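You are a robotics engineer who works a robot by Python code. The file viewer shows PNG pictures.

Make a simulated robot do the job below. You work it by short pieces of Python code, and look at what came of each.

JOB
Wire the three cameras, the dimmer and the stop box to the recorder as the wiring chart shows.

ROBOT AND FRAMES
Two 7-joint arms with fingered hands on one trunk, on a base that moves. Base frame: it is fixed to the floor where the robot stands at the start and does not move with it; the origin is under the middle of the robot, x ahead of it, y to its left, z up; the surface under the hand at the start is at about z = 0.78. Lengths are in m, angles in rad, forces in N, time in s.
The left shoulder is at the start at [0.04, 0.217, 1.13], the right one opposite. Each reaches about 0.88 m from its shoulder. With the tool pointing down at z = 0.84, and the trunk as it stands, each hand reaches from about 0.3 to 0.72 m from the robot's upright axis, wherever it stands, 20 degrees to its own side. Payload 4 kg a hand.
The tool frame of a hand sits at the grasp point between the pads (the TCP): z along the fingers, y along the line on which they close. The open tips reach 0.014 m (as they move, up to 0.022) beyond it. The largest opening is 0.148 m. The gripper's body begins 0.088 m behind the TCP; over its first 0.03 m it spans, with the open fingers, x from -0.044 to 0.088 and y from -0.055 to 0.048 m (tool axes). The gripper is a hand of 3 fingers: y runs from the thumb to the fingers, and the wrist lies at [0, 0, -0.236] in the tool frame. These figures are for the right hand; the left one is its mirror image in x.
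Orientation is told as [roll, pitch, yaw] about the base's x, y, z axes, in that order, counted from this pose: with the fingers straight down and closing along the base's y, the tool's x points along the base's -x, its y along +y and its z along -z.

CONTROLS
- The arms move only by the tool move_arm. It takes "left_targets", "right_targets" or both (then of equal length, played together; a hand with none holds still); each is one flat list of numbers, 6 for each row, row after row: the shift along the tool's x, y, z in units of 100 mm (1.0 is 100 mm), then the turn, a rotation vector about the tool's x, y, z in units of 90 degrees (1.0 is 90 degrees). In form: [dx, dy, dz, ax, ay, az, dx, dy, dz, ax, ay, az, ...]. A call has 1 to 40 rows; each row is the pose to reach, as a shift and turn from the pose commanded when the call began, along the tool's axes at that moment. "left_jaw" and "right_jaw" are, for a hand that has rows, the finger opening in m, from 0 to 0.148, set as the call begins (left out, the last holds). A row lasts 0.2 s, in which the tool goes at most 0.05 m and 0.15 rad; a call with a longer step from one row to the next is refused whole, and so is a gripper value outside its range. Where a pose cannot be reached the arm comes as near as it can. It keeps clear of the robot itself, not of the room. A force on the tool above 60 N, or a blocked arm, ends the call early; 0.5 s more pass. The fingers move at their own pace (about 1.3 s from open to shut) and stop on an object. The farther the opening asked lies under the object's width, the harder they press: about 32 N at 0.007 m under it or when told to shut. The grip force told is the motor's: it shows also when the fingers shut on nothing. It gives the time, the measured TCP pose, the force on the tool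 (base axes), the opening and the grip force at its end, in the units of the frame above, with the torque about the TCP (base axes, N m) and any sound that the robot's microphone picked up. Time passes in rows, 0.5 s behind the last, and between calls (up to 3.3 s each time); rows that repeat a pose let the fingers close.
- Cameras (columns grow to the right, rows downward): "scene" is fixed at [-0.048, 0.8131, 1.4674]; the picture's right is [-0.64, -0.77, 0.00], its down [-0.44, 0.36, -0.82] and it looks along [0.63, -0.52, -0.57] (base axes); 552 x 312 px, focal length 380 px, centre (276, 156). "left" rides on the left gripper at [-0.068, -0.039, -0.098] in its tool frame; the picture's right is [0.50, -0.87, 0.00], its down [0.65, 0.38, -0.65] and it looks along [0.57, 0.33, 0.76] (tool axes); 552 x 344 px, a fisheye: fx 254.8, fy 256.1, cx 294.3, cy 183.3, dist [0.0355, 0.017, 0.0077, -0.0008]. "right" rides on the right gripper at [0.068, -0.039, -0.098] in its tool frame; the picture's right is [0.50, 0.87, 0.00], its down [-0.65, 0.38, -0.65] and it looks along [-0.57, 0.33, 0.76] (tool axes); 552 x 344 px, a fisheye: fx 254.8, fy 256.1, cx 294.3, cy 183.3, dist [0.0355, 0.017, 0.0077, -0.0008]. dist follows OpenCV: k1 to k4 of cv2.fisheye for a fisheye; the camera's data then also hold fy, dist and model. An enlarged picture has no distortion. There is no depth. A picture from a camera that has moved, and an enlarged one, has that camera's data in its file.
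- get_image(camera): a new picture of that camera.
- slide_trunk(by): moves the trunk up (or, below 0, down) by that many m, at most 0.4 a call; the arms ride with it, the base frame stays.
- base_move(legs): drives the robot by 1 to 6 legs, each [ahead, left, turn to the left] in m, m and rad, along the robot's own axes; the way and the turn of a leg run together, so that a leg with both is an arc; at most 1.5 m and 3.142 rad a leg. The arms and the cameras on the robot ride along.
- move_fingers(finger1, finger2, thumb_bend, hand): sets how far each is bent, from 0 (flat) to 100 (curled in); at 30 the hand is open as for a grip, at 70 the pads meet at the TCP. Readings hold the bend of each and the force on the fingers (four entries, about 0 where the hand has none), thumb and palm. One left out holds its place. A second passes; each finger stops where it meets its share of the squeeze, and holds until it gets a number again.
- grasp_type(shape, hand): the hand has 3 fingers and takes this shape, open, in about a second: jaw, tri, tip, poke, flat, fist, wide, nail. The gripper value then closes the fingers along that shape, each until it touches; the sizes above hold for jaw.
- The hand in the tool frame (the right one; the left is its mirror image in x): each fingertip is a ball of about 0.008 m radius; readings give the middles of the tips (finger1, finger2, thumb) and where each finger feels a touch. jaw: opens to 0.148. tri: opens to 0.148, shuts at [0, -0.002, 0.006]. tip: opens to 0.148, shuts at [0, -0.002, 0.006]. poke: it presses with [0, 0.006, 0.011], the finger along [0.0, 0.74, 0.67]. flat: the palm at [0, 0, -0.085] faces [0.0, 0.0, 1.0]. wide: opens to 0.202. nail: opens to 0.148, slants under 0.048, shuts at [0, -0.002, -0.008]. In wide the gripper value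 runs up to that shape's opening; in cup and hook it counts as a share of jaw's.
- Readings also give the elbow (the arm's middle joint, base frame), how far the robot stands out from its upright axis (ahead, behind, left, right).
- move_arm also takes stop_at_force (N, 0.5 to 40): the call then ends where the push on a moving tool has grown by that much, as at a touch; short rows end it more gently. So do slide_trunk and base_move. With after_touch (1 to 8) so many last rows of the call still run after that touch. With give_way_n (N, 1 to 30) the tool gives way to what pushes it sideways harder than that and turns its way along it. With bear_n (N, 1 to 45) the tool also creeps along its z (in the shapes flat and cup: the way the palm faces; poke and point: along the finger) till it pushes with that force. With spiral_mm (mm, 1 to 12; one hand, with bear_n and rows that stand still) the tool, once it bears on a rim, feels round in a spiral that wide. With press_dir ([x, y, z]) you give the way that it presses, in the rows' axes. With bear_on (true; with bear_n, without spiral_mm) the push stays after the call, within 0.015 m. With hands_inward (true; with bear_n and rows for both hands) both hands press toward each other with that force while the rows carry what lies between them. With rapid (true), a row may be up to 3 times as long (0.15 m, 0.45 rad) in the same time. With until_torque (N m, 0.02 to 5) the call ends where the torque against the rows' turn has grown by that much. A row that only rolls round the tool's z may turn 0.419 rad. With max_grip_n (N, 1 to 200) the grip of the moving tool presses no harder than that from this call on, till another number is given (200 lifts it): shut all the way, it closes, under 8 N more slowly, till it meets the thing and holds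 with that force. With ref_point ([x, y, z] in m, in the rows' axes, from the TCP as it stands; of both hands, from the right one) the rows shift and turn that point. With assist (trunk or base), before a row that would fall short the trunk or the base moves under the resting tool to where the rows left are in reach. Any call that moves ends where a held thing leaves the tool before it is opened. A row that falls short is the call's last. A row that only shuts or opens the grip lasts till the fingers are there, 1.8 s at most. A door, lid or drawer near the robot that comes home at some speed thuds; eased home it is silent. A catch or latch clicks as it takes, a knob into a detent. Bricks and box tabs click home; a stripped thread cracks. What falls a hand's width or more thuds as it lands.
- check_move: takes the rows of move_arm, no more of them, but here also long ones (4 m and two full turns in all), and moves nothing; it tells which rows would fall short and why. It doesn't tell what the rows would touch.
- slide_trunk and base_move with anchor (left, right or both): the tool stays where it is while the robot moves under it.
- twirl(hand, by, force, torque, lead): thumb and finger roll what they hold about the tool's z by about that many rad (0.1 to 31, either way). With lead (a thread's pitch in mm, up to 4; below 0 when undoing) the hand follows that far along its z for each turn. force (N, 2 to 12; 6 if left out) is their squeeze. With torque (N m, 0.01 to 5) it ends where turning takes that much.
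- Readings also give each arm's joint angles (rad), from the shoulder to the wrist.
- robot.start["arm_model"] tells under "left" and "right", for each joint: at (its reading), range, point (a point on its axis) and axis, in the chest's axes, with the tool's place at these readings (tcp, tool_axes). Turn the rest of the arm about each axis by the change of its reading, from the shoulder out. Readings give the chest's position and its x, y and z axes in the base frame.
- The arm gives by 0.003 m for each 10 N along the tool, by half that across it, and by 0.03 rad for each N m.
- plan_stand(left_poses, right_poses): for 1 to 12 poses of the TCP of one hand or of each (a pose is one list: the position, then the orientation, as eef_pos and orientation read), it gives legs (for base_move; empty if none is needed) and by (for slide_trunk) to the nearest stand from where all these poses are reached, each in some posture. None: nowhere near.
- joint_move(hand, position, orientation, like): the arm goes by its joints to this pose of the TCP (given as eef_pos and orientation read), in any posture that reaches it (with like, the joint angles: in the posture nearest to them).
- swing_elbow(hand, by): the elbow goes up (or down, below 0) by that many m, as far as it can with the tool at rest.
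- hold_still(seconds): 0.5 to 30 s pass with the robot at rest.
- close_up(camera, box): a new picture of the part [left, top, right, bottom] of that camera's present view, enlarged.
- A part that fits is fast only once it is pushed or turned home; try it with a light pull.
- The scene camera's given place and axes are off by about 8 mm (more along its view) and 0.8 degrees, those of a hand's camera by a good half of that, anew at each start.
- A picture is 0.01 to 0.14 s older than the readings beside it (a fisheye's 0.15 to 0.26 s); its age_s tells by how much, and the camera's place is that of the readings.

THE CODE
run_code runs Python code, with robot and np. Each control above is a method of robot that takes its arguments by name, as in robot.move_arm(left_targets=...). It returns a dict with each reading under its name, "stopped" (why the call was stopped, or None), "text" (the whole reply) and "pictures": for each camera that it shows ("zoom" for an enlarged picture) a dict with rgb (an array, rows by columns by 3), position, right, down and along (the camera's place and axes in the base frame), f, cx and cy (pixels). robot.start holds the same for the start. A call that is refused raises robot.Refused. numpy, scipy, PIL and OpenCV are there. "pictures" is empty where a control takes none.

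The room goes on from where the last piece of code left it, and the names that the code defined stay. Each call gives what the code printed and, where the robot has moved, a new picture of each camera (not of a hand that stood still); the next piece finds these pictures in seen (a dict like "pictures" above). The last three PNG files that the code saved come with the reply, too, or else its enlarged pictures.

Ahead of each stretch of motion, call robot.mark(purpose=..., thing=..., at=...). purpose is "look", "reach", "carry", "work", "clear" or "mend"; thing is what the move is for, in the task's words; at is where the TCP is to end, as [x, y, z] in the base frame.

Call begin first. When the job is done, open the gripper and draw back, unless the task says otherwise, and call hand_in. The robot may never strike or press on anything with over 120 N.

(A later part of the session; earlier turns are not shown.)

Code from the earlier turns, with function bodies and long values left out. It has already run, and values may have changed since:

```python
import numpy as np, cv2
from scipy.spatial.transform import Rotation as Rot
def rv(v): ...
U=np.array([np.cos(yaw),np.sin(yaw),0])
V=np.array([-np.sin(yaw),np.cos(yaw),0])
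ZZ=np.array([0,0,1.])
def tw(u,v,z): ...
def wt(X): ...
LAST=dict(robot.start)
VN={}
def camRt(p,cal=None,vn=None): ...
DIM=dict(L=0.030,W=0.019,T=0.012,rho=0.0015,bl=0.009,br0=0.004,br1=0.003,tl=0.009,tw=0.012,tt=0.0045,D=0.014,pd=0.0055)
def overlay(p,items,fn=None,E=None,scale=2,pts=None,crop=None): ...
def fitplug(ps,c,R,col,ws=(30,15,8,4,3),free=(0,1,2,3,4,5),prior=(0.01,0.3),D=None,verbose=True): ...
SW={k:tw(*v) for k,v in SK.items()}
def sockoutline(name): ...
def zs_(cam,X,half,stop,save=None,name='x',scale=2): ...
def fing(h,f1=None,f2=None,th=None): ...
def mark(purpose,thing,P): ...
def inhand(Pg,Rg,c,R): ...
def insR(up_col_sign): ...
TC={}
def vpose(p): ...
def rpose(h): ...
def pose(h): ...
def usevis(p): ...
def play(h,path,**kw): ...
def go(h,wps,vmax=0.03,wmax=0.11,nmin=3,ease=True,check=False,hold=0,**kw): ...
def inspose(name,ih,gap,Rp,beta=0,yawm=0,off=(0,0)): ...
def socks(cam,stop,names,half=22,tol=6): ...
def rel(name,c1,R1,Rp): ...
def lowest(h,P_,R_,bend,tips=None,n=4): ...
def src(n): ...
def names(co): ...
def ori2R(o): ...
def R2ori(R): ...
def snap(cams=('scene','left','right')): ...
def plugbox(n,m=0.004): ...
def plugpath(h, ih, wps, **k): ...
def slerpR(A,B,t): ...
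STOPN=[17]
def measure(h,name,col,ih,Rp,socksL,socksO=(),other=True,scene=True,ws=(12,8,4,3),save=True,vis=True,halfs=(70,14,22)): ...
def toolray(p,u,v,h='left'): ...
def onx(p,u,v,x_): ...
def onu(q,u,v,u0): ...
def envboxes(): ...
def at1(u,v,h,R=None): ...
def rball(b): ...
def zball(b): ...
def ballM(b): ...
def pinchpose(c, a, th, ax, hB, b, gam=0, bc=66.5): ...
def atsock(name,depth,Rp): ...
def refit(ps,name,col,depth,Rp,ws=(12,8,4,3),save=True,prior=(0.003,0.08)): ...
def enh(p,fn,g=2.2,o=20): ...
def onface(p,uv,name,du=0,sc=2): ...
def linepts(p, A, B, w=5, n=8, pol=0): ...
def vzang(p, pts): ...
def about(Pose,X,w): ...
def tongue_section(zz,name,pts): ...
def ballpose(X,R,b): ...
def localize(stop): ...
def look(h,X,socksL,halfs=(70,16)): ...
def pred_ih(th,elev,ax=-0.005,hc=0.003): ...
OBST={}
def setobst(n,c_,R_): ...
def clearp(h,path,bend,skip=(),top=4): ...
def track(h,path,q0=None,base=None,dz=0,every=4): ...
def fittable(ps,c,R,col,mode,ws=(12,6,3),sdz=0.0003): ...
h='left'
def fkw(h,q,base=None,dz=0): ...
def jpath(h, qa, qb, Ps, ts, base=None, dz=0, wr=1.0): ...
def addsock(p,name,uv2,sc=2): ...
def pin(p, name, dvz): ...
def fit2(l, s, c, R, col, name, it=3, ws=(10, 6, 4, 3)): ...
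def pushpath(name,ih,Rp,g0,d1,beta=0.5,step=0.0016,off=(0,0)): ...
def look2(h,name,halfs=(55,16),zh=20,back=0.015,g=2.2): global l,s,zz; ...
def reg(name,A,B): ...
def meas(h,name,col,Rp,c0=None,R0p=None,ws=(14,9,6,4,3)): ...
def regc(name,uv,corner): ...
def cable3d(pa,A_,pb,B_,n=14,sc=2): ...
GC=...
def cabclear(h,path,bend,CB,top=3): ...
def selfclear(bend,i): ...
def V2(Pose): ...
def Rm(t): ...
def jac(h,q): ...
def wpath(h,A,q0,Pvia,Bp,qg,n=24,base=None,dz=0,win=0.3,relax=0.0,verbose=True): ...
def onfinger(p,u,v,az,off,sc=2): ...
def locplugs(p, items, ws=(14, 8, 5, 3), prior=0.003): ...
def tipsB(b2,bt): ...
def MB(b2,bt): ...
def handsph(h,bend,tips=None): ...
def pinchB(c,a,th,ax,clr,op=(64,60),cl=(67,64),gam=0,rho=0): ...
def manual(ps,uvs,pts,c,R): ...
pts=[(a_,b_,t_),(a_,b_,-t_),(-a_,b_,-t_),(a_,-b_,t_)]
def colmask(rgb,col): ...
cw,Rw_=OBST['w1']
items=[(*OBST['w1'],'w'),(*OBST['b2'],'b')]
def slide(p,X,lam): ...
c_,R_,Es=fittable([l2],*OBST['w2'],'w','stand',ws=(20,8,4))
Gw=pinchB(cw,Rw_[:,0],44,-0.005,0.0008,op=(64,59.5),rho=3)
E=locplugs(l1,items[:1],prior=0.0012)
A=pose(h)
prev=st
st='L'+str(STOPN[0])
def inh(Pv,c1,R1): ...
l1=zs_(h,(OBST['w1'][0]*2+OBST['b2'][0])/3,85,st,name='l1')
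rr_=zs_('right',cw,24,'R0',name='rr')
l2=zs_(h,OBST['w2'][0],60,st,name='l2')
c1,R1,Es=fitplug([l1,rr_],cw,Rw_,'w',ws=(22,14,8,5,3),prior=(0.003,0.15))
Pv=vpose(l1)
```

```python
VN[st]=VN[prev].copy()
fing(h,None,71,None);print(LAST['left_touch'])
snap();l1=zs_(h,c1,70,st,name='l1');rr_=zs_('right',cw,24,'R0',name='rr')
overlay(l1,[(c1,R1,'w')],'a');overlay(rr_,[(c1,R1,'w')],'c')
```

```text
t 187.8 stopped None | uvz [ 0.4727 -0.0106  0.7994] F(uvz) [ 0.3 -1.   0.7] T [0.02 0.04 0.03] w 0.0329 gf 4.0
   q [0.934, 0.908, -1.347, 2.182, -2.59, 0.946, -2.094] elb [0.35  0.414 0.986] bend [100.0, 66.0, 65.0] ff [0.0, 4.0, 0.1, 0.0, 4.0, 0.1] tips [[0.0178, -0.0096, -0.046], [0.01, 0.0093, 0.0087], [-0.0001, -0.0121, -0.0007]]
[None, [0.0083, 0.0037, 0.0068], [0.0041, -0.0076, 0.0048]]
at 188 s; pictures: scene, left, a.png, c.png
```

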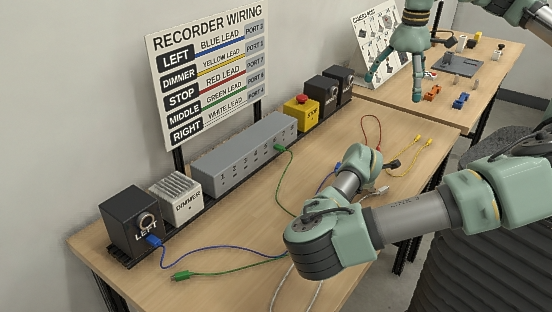

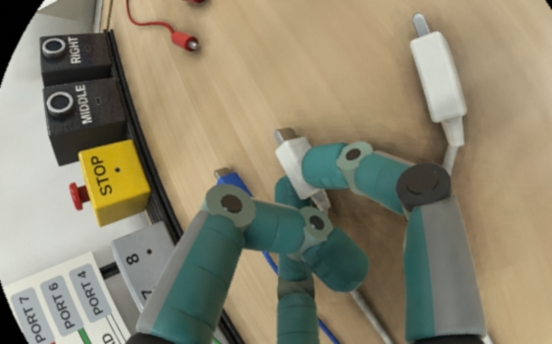

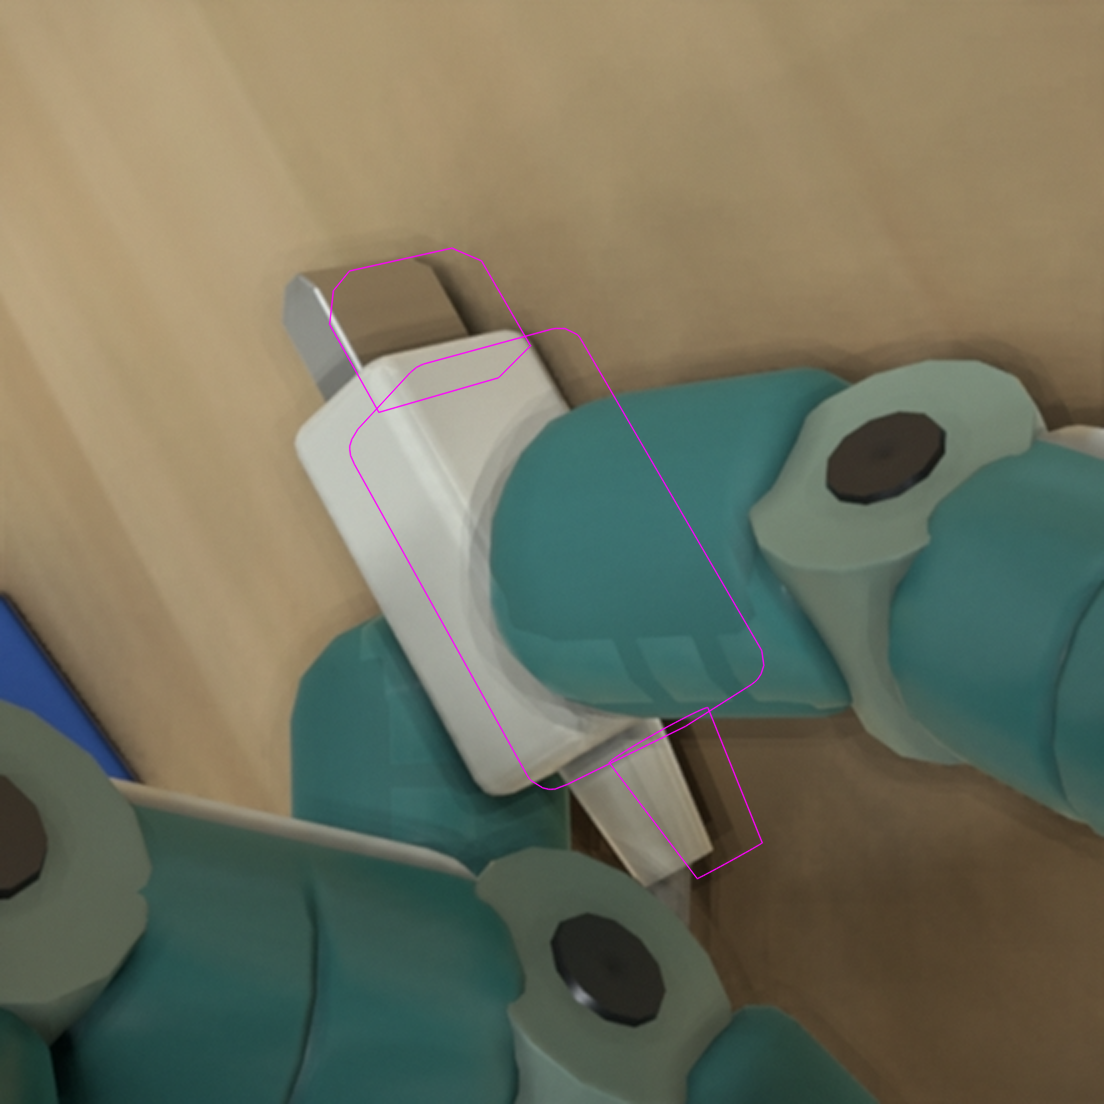

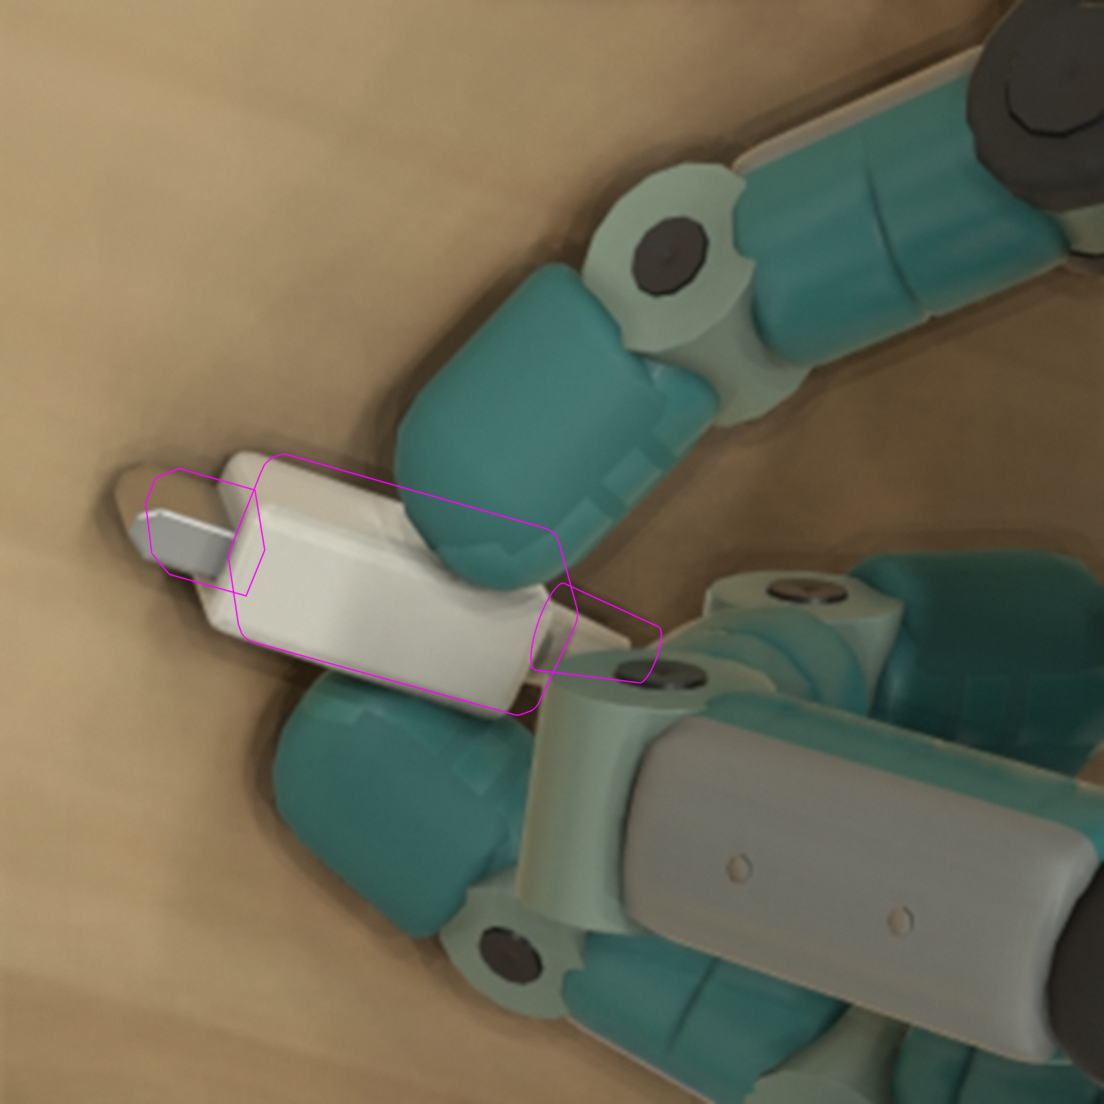

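```python
fing(h,None,73,66.3);print(LAST['left_touch'])
snap();l1=zs_(h,c1,70,st,name='l1');rr_=zs_('right',cw,24,'R0',name='rr')
overlay(l1,[(c1,R1,'w')],'a');overlay(rr_,[(c1,R1,'w')],'c')
```

```text
t 189.0 stopped None | uvz [ 0.4726 -0.0108  0.7998] F(uvz) [ 0.2 -0.7  0.1] T [0.01 0.01 0.  ] w 0.0282 gf 8.5
   q [0.934, 0.908, -1.347, 2.183, -2.592, 0.946, -2.094] elb [0.35  0.414 0.986] bend [100.0, 62.0, 78.0] ff [0.1, 9.6, 0.0, 0.0, 8.5, 0.1] tips [[0.0178, -0.0096, -0.046], [0.0158, 0.0121, 0.0102], [0.0, -0.0028, -0.0067]]
[None, [0.0121, 0.01, 0.0081], [0.0046, 0.002, 0.0015]]
at 189 s; pictures: scene, left, a.png, c.png
```

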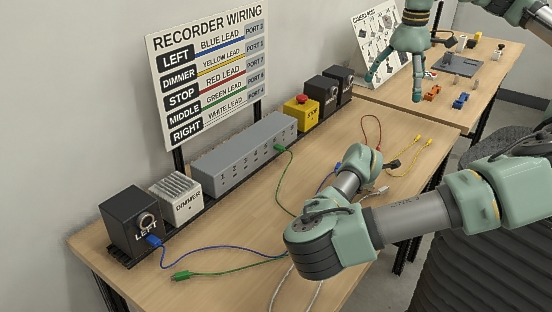

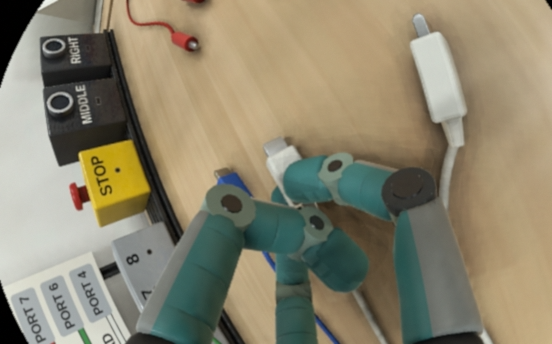

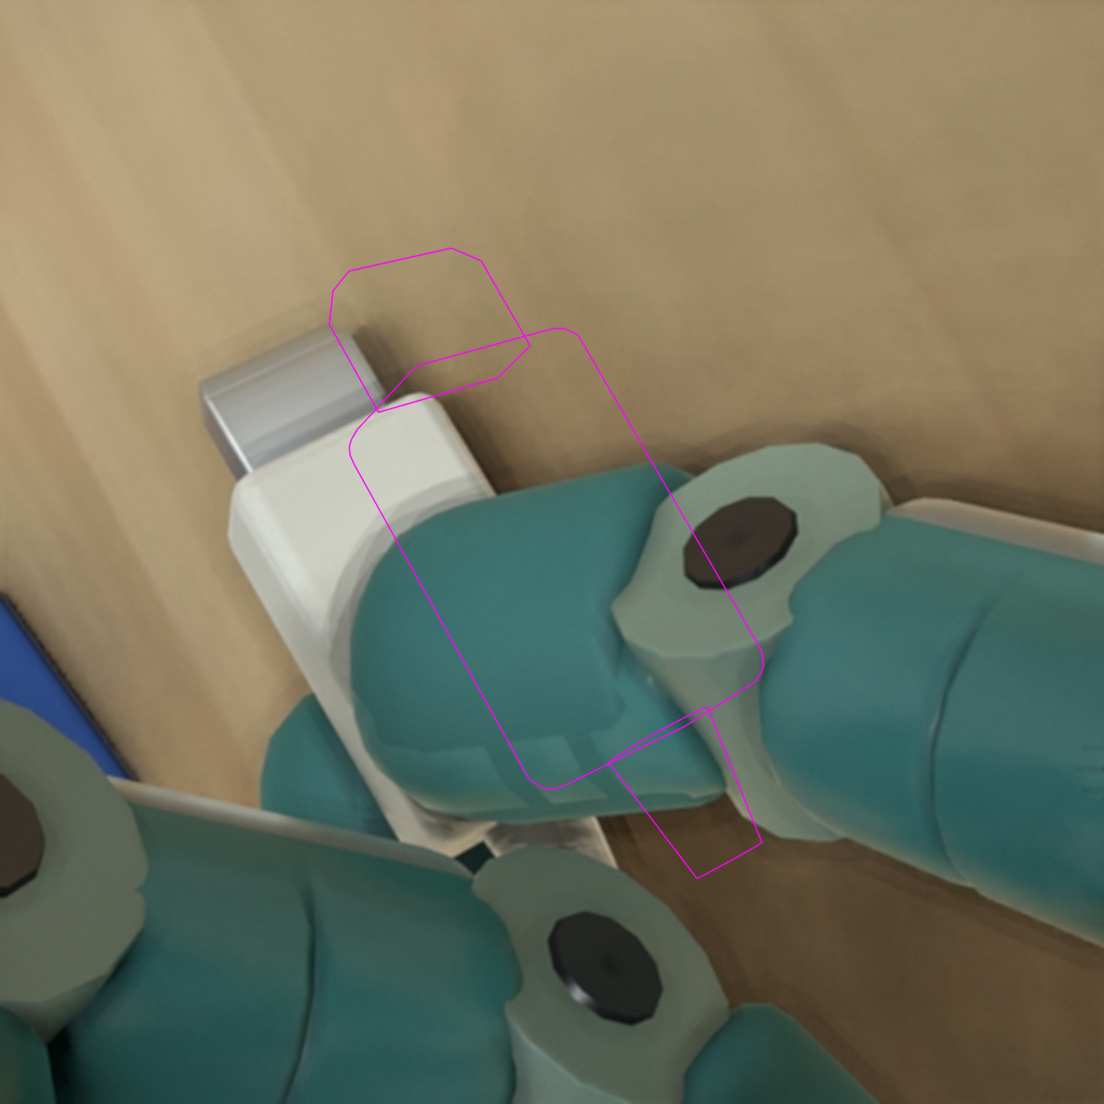

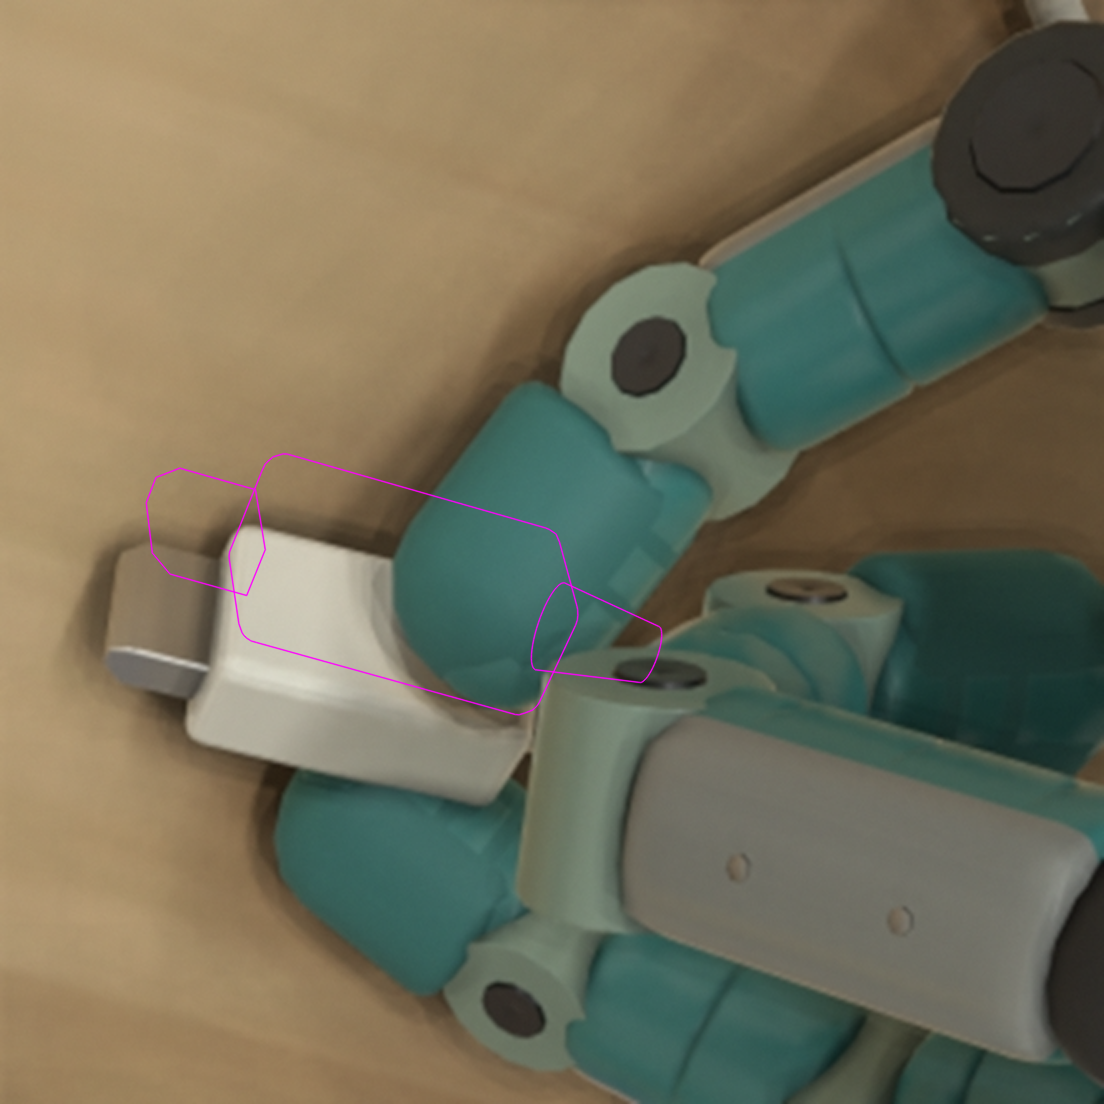

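```python
lo_=l1
snap();l1=zs_(h,c1,70,st,name='l1');rr_=zs_('right',cw,24,'R0',name='rr')
print(np.abs(l1['rgb'].astype(float)-lo_['rgb']).mean())
c2,R2=manual([l1,rr_],[[(243,490),(235,540),None,(425,400)],[(222,690),(195,735),(485,795),(238,535)]],pts,c1,R1)
c2,R2,Es=fitplug([l1,rr_],c2,R2,'w',ws=(8,5,3),prior=(0.003,0.15))
overlay(l1,[(c2,R2,'w')],'a',Es[0]);overlay(rr_,[(c2,R2,'w')],'c',Es[1]);print(wt(c2),wt(R2[:,0]),wt(R2[:,2]))
Pv=vpose(l1);print(wt(Pv[0]));ih=inh(Pv,c2,R2)
```

```text
5.259038279773157
  manual res 12.6
  fit n [57, 82] med px 0.53 sd(mm,deg) [0.04 0.05 0.1  0.9  0.42 0.21]
[ 0.4805 -0.0102  0.7921] [ 0.0745 -0.9972 -0.0031] [-0.7715 -0.0596  0.6335]
[ 0.4735 -0.0059  0.7996]
  in hand mm [ 3.5  3.4 10.1] axis [-0.719  0.179  0.671] thick [-0.677 -0.395 -0.62 ]
  touch [None, array([-6.3,  5.5, -7.2]), array([-6.8,  2.1,  5.1])] tips [array([-50.2,   8.9,  30.2]), array([ -7.2,   5.9, -11.9]), array([-9.8,  1.8, 15.2])]
at 189 s; pictures: a.png, c.png
```

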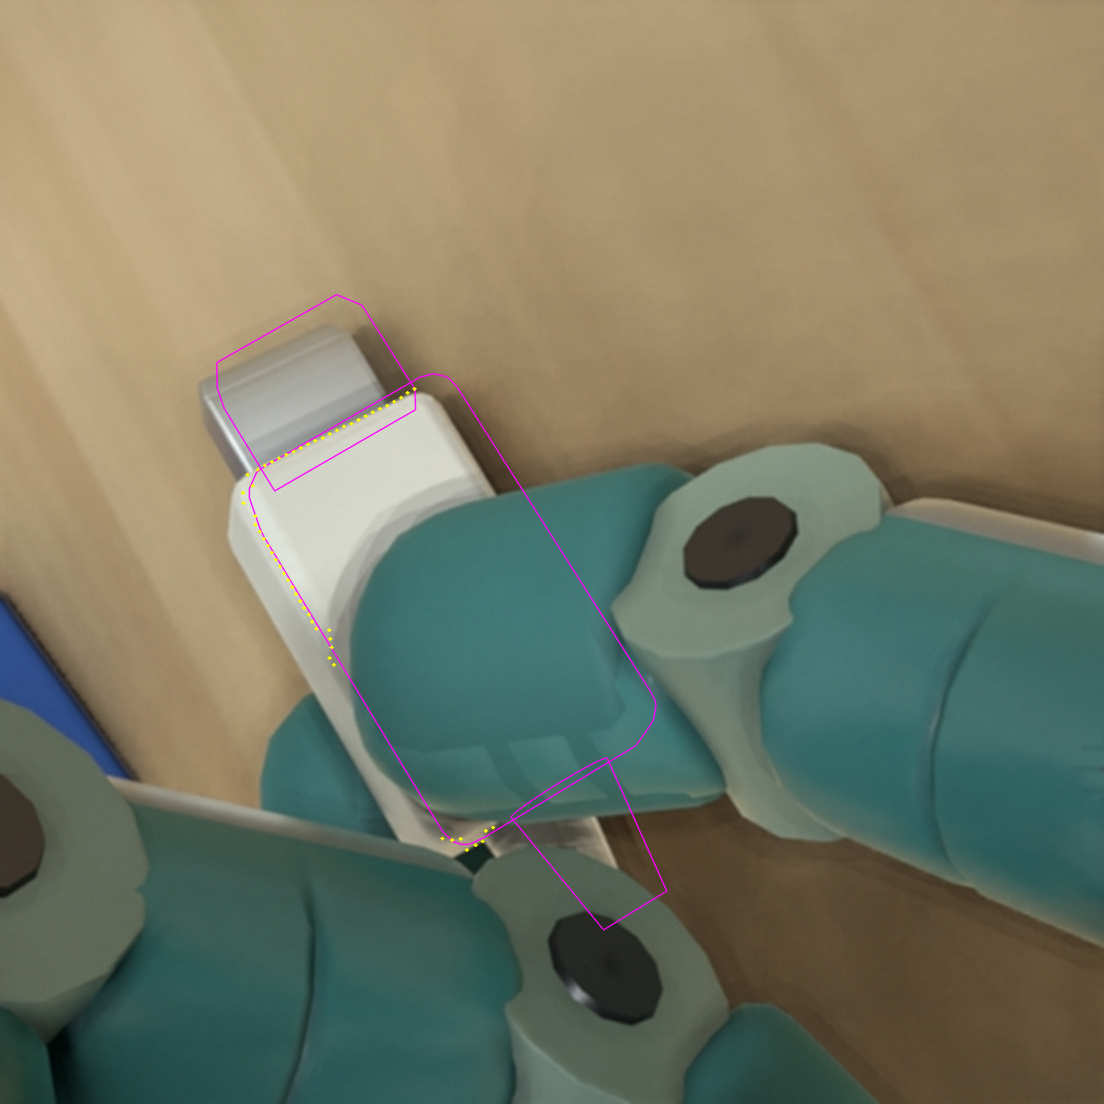

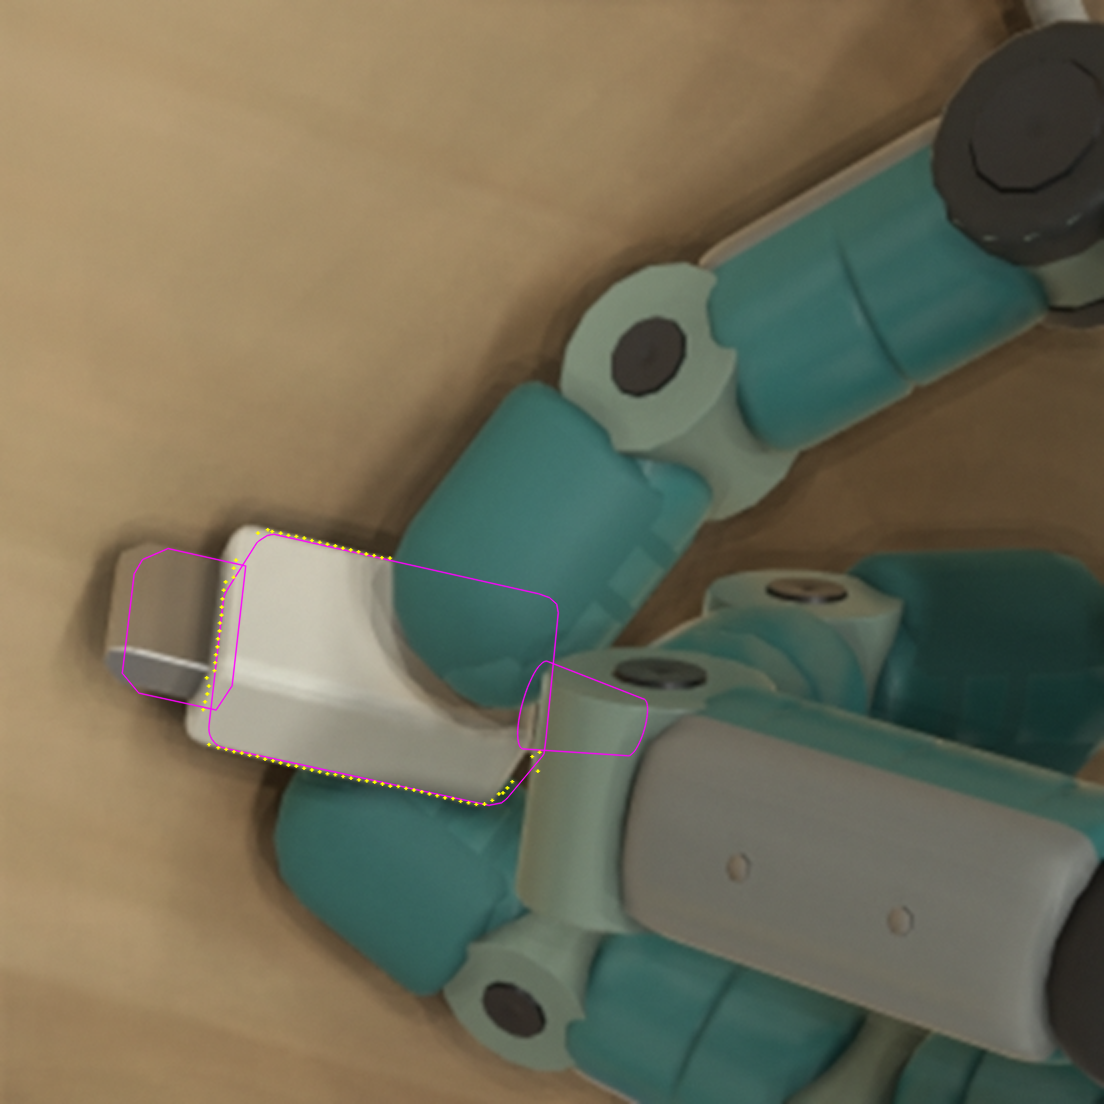

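```python
cL,RL=manual([l1],[[(243,490),(235,540),None,(425,400)]],pts,c2,R2)
cL,RL,EL=fitplug([l1],cL,RL,'w',ws=(8,5,3),prior=(0.002,0.15));print(wt(cL),wt(RL[:,0]),wt(RL[:,2]))
cR,RR=manual([rr_],[[(222,690),(195,735),(485,795),(238,535)]],pts,c2,R2)
cR,RR,ER=fitplug([rr_],cR,RR,'w',ws=(8,5,3),prior=(0.002,0.1));print(wt(cR),wt(RR[:,0]),wt(RR[:,2]))
overlay(l1,[(cL,RL,'w')],'a',EL[0]);overlay(rr_,[(cR,RR,'w')],'c',ER[0]);ih=inh(Pv,cL,RL)
```

```text
manual res 0.6
  fit n [112] med px 0.16 sd(mm,deg) [0.07 0.08 0.27 0.77 0.47 0.13]
[ 0.482  -0.0098  0.7937] [ 0.0602 -0.9981 -0.0092] [-0.8622 -0.0566  0.5034]
  manual res 2.2
  fit n [93] med px 1.05 sd(mm,deg) [0.23 1.03 1.96 4.68 1.29 0.61]
[ 0.481  -0.0108  0.7901] [ 0.1629 -0.9788 -0.1242] [-0.7345 -0.2044  0.6471]
  in hand mm [3.4 5.4 9.1] axis [-0.722  0.164  0.672] thick [-0.638 -0.534 -0.555]
  touch [None, array([-6.2,  2. , -7.4]), array([-6.5,  0.6,  5.3])] tips [array([-49.9,  10.8,  29.4]), array([ -7.1,   1.7, -12.1]), array([-9.5,  1.9, 15.3])]
at 189 s; pictures: a.png, c.png
```

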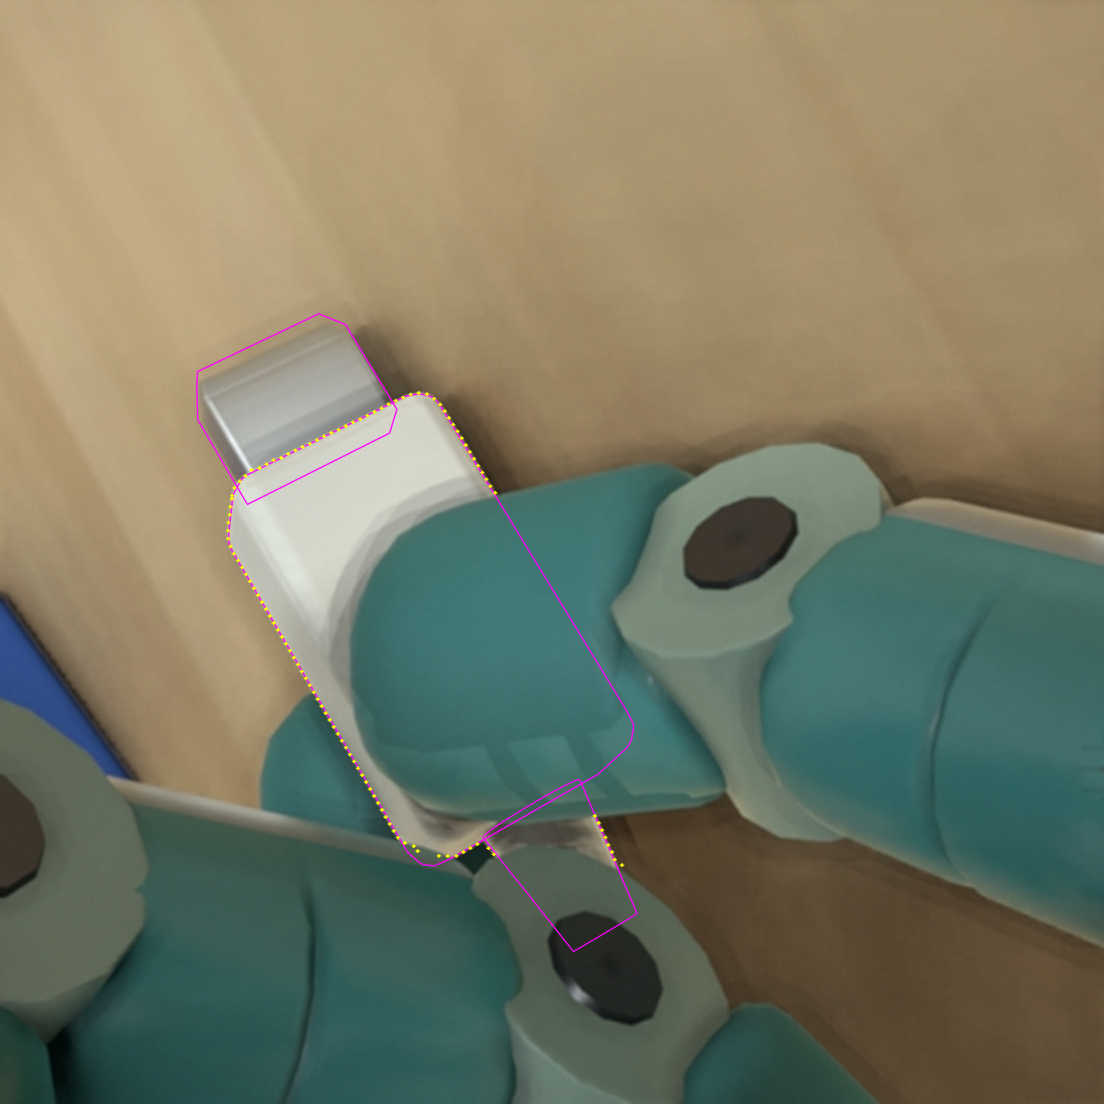

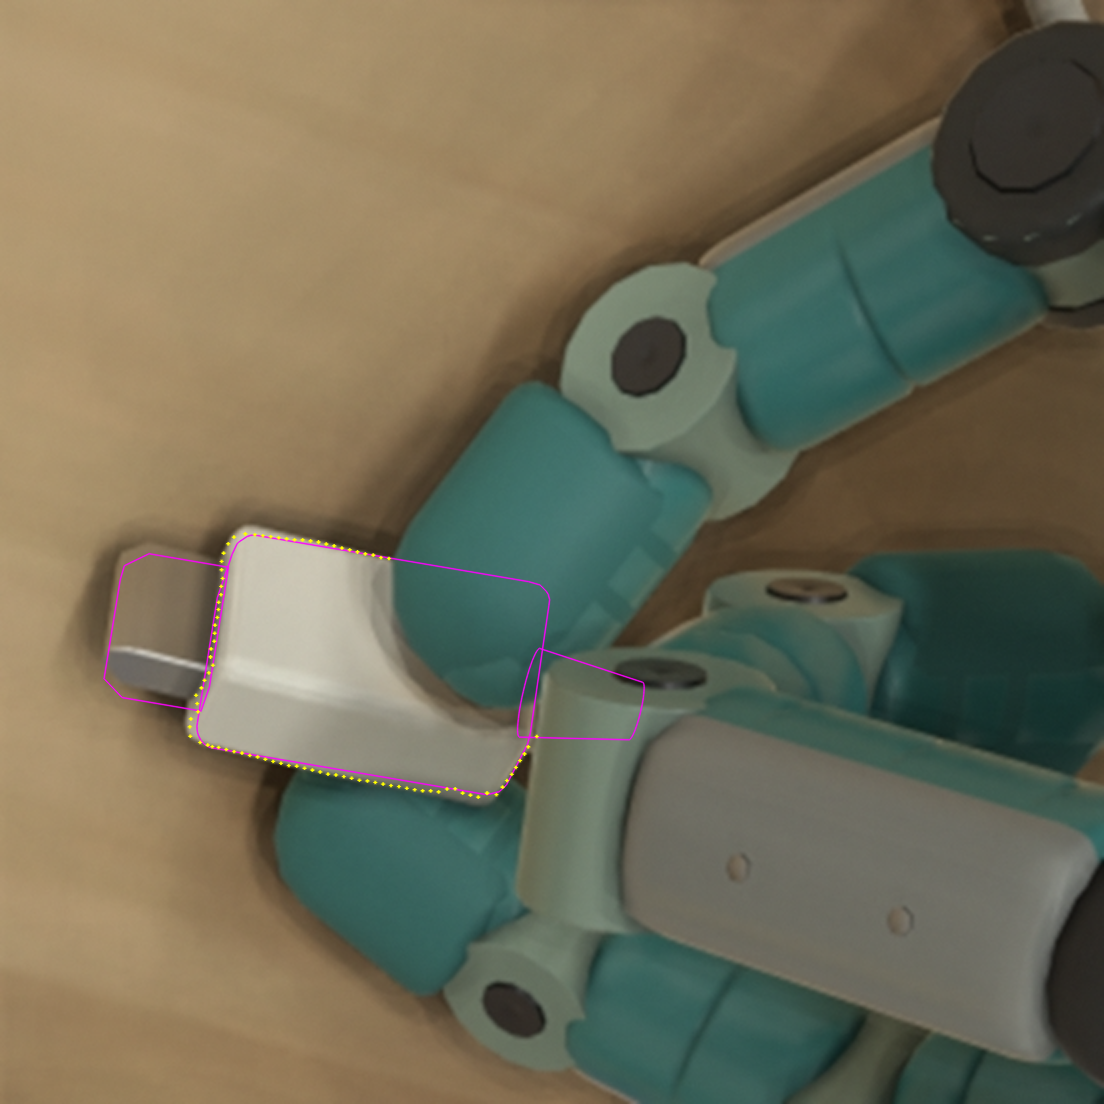

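```python
usevis(l1);Rp=insR(1)
I4=inspose(4,ih,0.006,Rp,0.5);A=pose(h)
print(wt(I4[0]),wt(I4[1][:,2]),'cam',wt(I4[0]+I4[1]@TC['left'][0]))
bendB=[100,64,72]
pa=[inspose(4,ih,g_,Rp,0.5) for g_ in(0.02,0.004,-0.009)];clearp(h,pa,bendB,skip=['w1']);cabclear(h,pa,bendB,GC,3)
rv2=Rot.from_matrix(I4[1]@A[1].T).as_rotvec();print(np.degrees(wt(rv2)))
wp2=[(A[0]+ZZ*0.025,A[1]),(tw(0.525,0.055,0.858),rv(rv2*0.4)@A[1]),(tw(0.62,0.125,0.868),rv(rv2*0.9)@A[1]),inspose(4,ih,0.022,Rp,0.5,off=(0,0.01)),I4]
path=go(h,wp2,check=True);clearp(h,path,bendB,skip=['w1']);cabclear(h,path,bendB,GC,3);track(h,path,every=3)
```

```text
visual-read tcp mm [ 0.9  4.9 -0.2] [-0.08  0.12 -0.09]
[0.6857 0.1403 0.8446] [ 0.6676 -0.49   -0.5605] cam [0.6677 0.1736 0.9622]
   plugs mm: [('in6', 62.6, 'thdip', 2), ('b2', 174.0, 'thpip', 0), ('w2', 241.7, 'body', 0), ('g2', 249.8, 'wrist', 2)]
   clearance mm: [('rec', np.float64(12.4), 'f1pip', 2), ('rail', np.float64(30.4), 'f2tip', 2), ('table', np.float64(34.6), 'f2dip', 0)]
   cable mm: [('f2dip', 14.3, 'at', 120), ('f2mid', 14.5, 'at', 128), ('f2pip', 17.8, 'at', 138)]
[-47.6547  44.8321  78.4645]
21 rows: every row is in reach
left fingertips at the last pose, as now bent (base frame): [[0.589, 0.289, 0.863], [0.632, 0.291, 0.821], [0.63, 0.29, 0.849]]
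   plugs mm: [('w2', 22.0, 'thpip', 0), ('b2', 39.2, 'f2dist', 0), ('in6', 64.5, 'thdip', 20), ('r1', 139.0, 'f2tip', 0)]
   clearance mm: [('table', np.float64(11.9), 'f2tip', 0), ('rec', np.float64(27.4), 'f1pip', 20), ('rail', np.float64(43.8), 'f2tip', 20)]
   cable mm: [('f2pip', 17.9, 'at', 134), ('f2dip', 19.5, 'at', 116), ('f2mid', 20.4, 'at', 126)]
    2 [ 0.99  0.94 -1.32  2.22 -2.52  0.98 -2.09] elb [0.35 0.42 1.01] m 0.30 dq 0.02
    5 [ 0.89  1.02 -1.19  2.22 -2.49  0.91 -1.84] elb [0.33 0.45 1.  ] m 0.30 dq 0.11
    8 [ 0.76  1.07 -1.03  2.18 -2.5   0.83 -1.51] elb [0.3  0.47 1.  ] m 0.33 dq 0.09
    11 [ 0.66  1.08 -0.9   2.15 -2.52  0.82 -1.24] elb [0.29 0.47 0.99] m 0.34 dq 0.09
    14 [ 0.6   1.06 -0.78  2.09 -2.56  0.86 -0.98] elb [0.29 0.47 0.98] m 0.30 dq 0.08
    17 [ 0.6   0.99 -0.69  1.94 -2.56  0.91 -0.8 ] elb [0.3  0.46 0.97] m 0.30 dq 0.07
    20 [ 0.65  0.91 -0.71  1.73 -2.48  0.86 -0.87] elb [0.31 0.43 0.95] m 0.38 dq 0.04
at 189 s; pictures: scene
```

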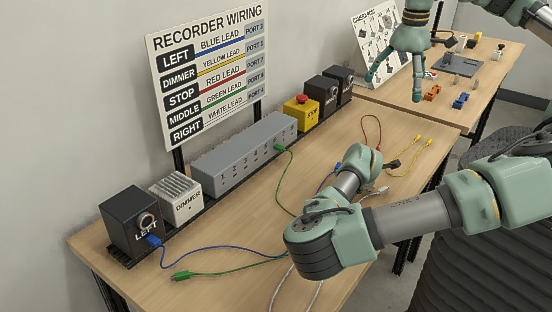

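```python
mark('carry','white lead plug to recorder port 4',I4[0]);OBST.pop('w1',None)
r=go(h,wp2,hold=1);print(LAST['left_touch'])
```

```text
t 193.7 stopped None | uvz [0.6876 0.1341 0.8448] F(uvz) [-0.1  0.8 -0.7] T [-0.01  0.02 -0.02] w 0.027 gf 7.4
   q [0.654, 0.899, -0.693, 1.749, -2.506, 0.901, -0.869] elb [0.314 0.431 0.953] bend [100.0, 63.0, 80.0] ff [0.1, 8.0, 0.1, 0.0, 7.8, 0.0] tips [[0.0178, -0.0096, -0.046], [0.0177, 0.0061, 0.0086], [0.0001, 0.0013, -0.0088]]
   > left joints allow a turn about the tool's z of: [3.316, -4.538]
   err mm(uvz) [ 2.8 -1.2  0. ] deg [-0.31  0.44 -0.04] rows 22
[None, [0.0147, 0.0071, 0.0045], [0.0048, 0.0046, -0.0019]]
at 194 s; pictures: scene, left
```

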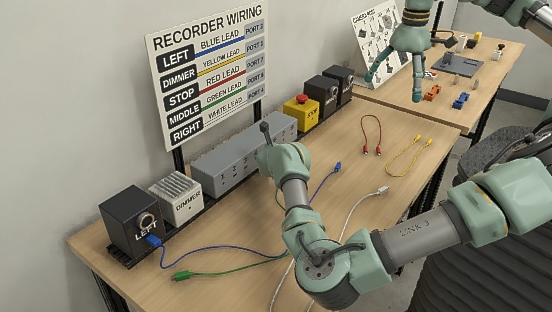

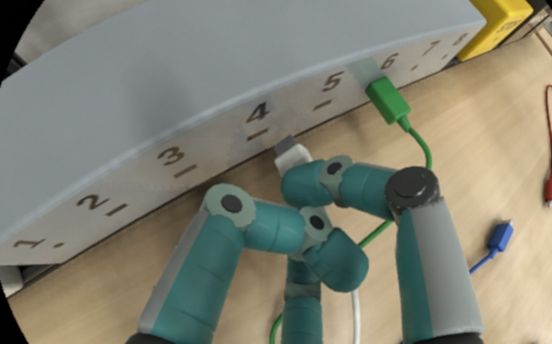

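```python
STOPN[0]+=1;st='L'+str(STOPN[0]);snap();socks(h,st,[2,3,4,5,7,1]);localize(st)
X=SW[4]-U*0.02
l=zs_(h,X,60,st,name='l');s=zs_('scene',X,18,'S',name='s');rr_=zs_('right',X,20,'R0',name='rr')
Pv=vpose(l);print(wt(Pv[0]));c0,R0p=Pv[0]+Pv[1]@ih[0],Pv[1]@ih[1]
for p,f in((l,'a'),(s,'b'),(rr_,'c')): overlay(p,[(c0,R0p,'w')],f,pts=[sockoutline(4),sockoutline(5)])
```

```text
s 2 [ 25.7 -11.4]  s 3 [15.9 -8.9]  s 4 [ 7.1 -5.3]  s 5 [-0.1 -2.8]  s 7 [-11.    0.7]  s 1 [ 26.1 -12. ]
  loc L62 [-0.5  0.7 -1.6] [0.   0.09 0.09] res 0.5
[0.6855 0.1355 0.8451]
at 194 s; pictures: a.png, b.png, c.png
```

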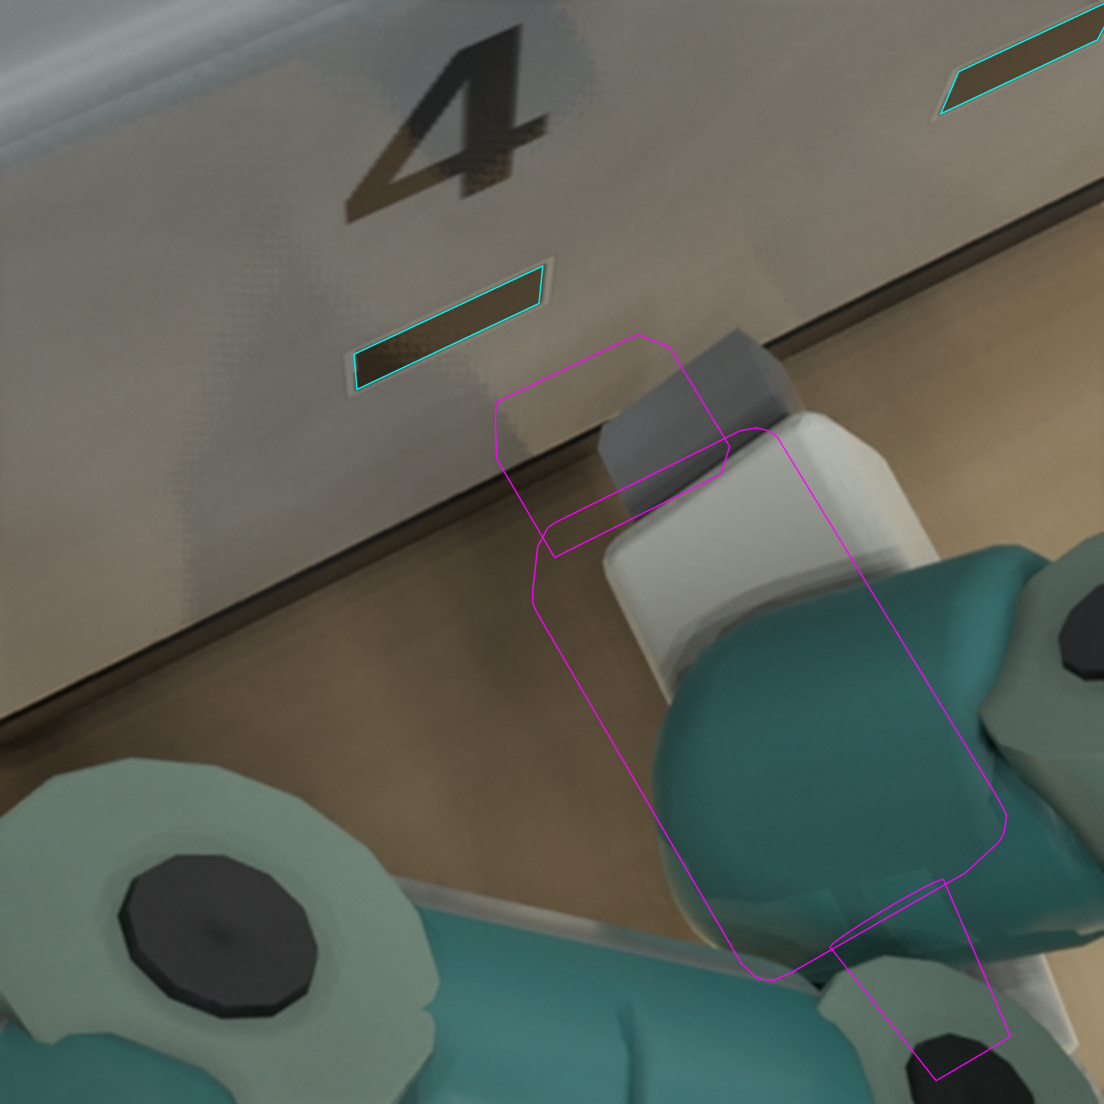

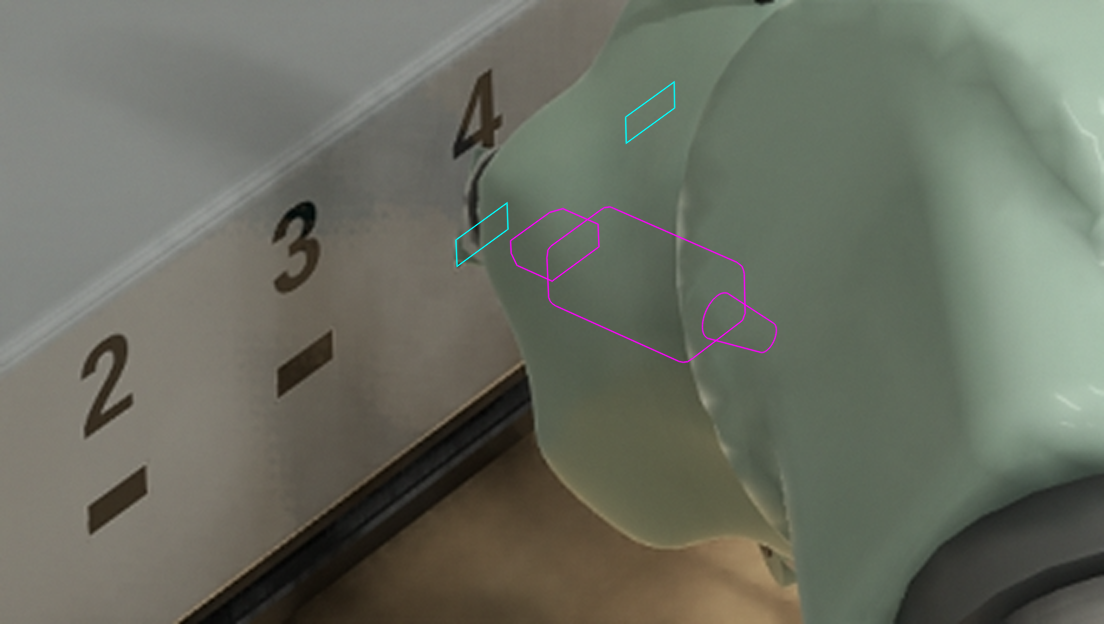

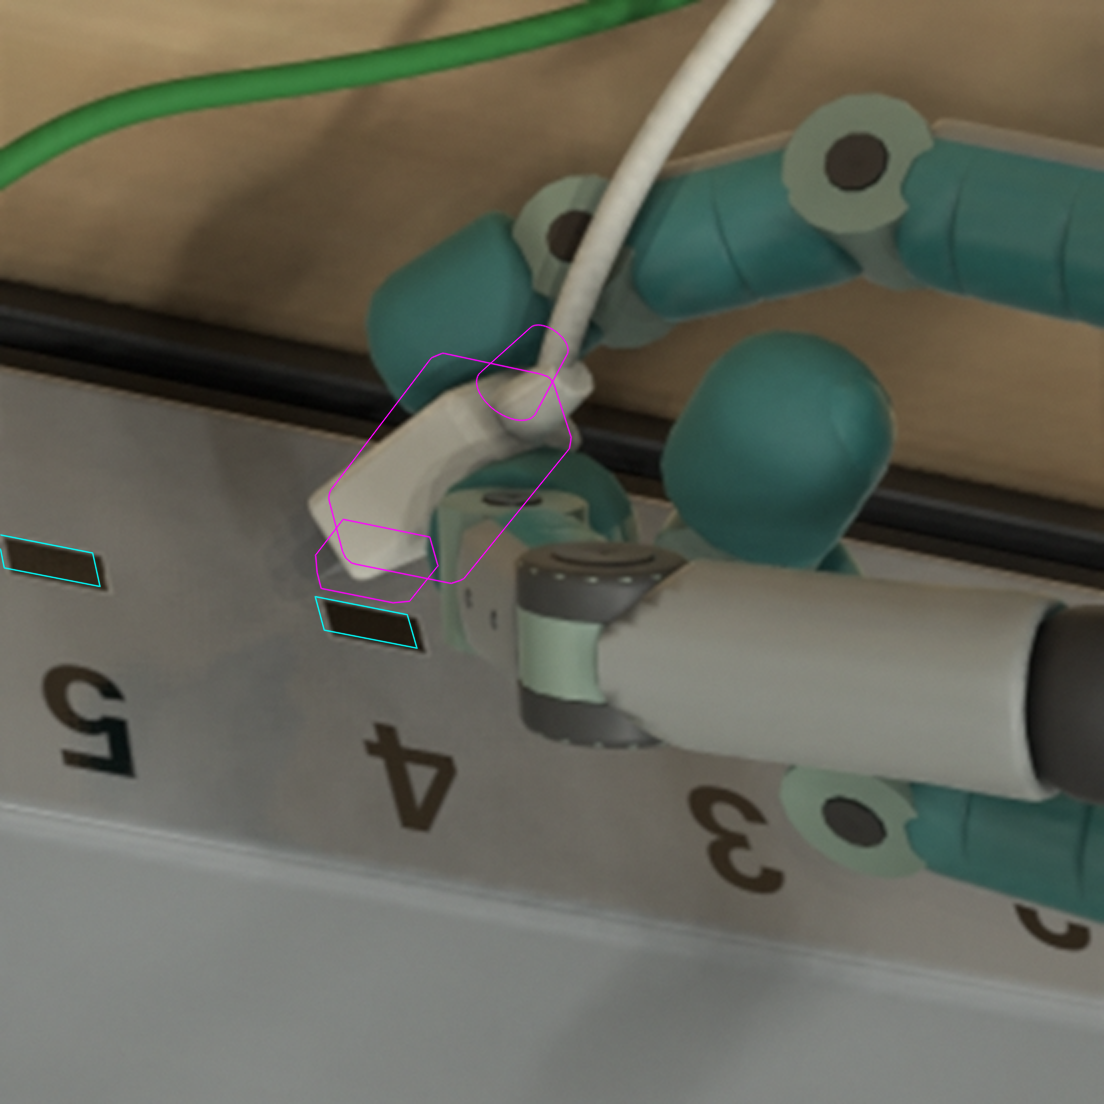

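```python
socks('right','R0b',[2,5,7,8,4]);VN['R0b']=VN['R0'].copy();localize('R0b');rr_['stop']='R0b'
# corners: front top-face left, front top-face right, front bottom right ; right cam
a_,b_,t_=DIM['L']/2-0.0008,DIM['W']/2-0.0008,DIM['T']/2-0.0008
pts=[(a_,b_,t_),(a_,-b_,t_),(a_,-b_,-t_),(-a_,-b_,-t_),(-a_-0.0105,0,0)]
c2,R2=manual([l,rr_],[[(615,560),(805,422),(875,460),None,None],[None,(360,570),(315,505),(455,395),(578,380)]],pts,c0,R0p)
c2,R2,Es=fitplug([l,rr_],c2,R2,'w',ws=(8,5,3),prior=(0.002,0.1));rel(4,c2,R2,Rp)
overlay(l,[(c2,R2,'w')],'a',Es[0]);overlay(rr_,[(c2,R2,'w')],'c',Es[1],pts=[sockoutline(4)]);ih2=inh(Pv,c2,R2)
```

```text
s 2 None  s 5 [-1.7  4.2]  s 7 [-2.3  3.9]  s 8 [-2.9  3.7]  s 4 [-1.5  4.3]
  loc R0b [ 0.3 -0.   0.8] [ 0.09  0.03 -0.03] res 0.5
  manual res 3.3
  fit n [88, 67] med px 0.21 sd(mm,deg) [0.03 0.03 0.06 0.37 0.21 0.09]
tip - socket (u,v,z) mm [ -8.8  -10.93  -0.92]  roll/pitch/yaw deg [-31.2  11.5  -2.9]
  in hand mm [4.3 0.5 8.1] axis [-0.58   0.165  0.798] thick [-0.808  0.007 -0.589]
  touch [None, array([-7.8,  8.1, -6.3]), array([-7.6,  5.4,  5.5])] tips [array([-52.7,  -1.6,  20.8]), array([ -6.5,   6.9, -11.1]), array([-11. ,   2.6,  13.3])]
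at 194 s; pictures: a.png, c.png
```

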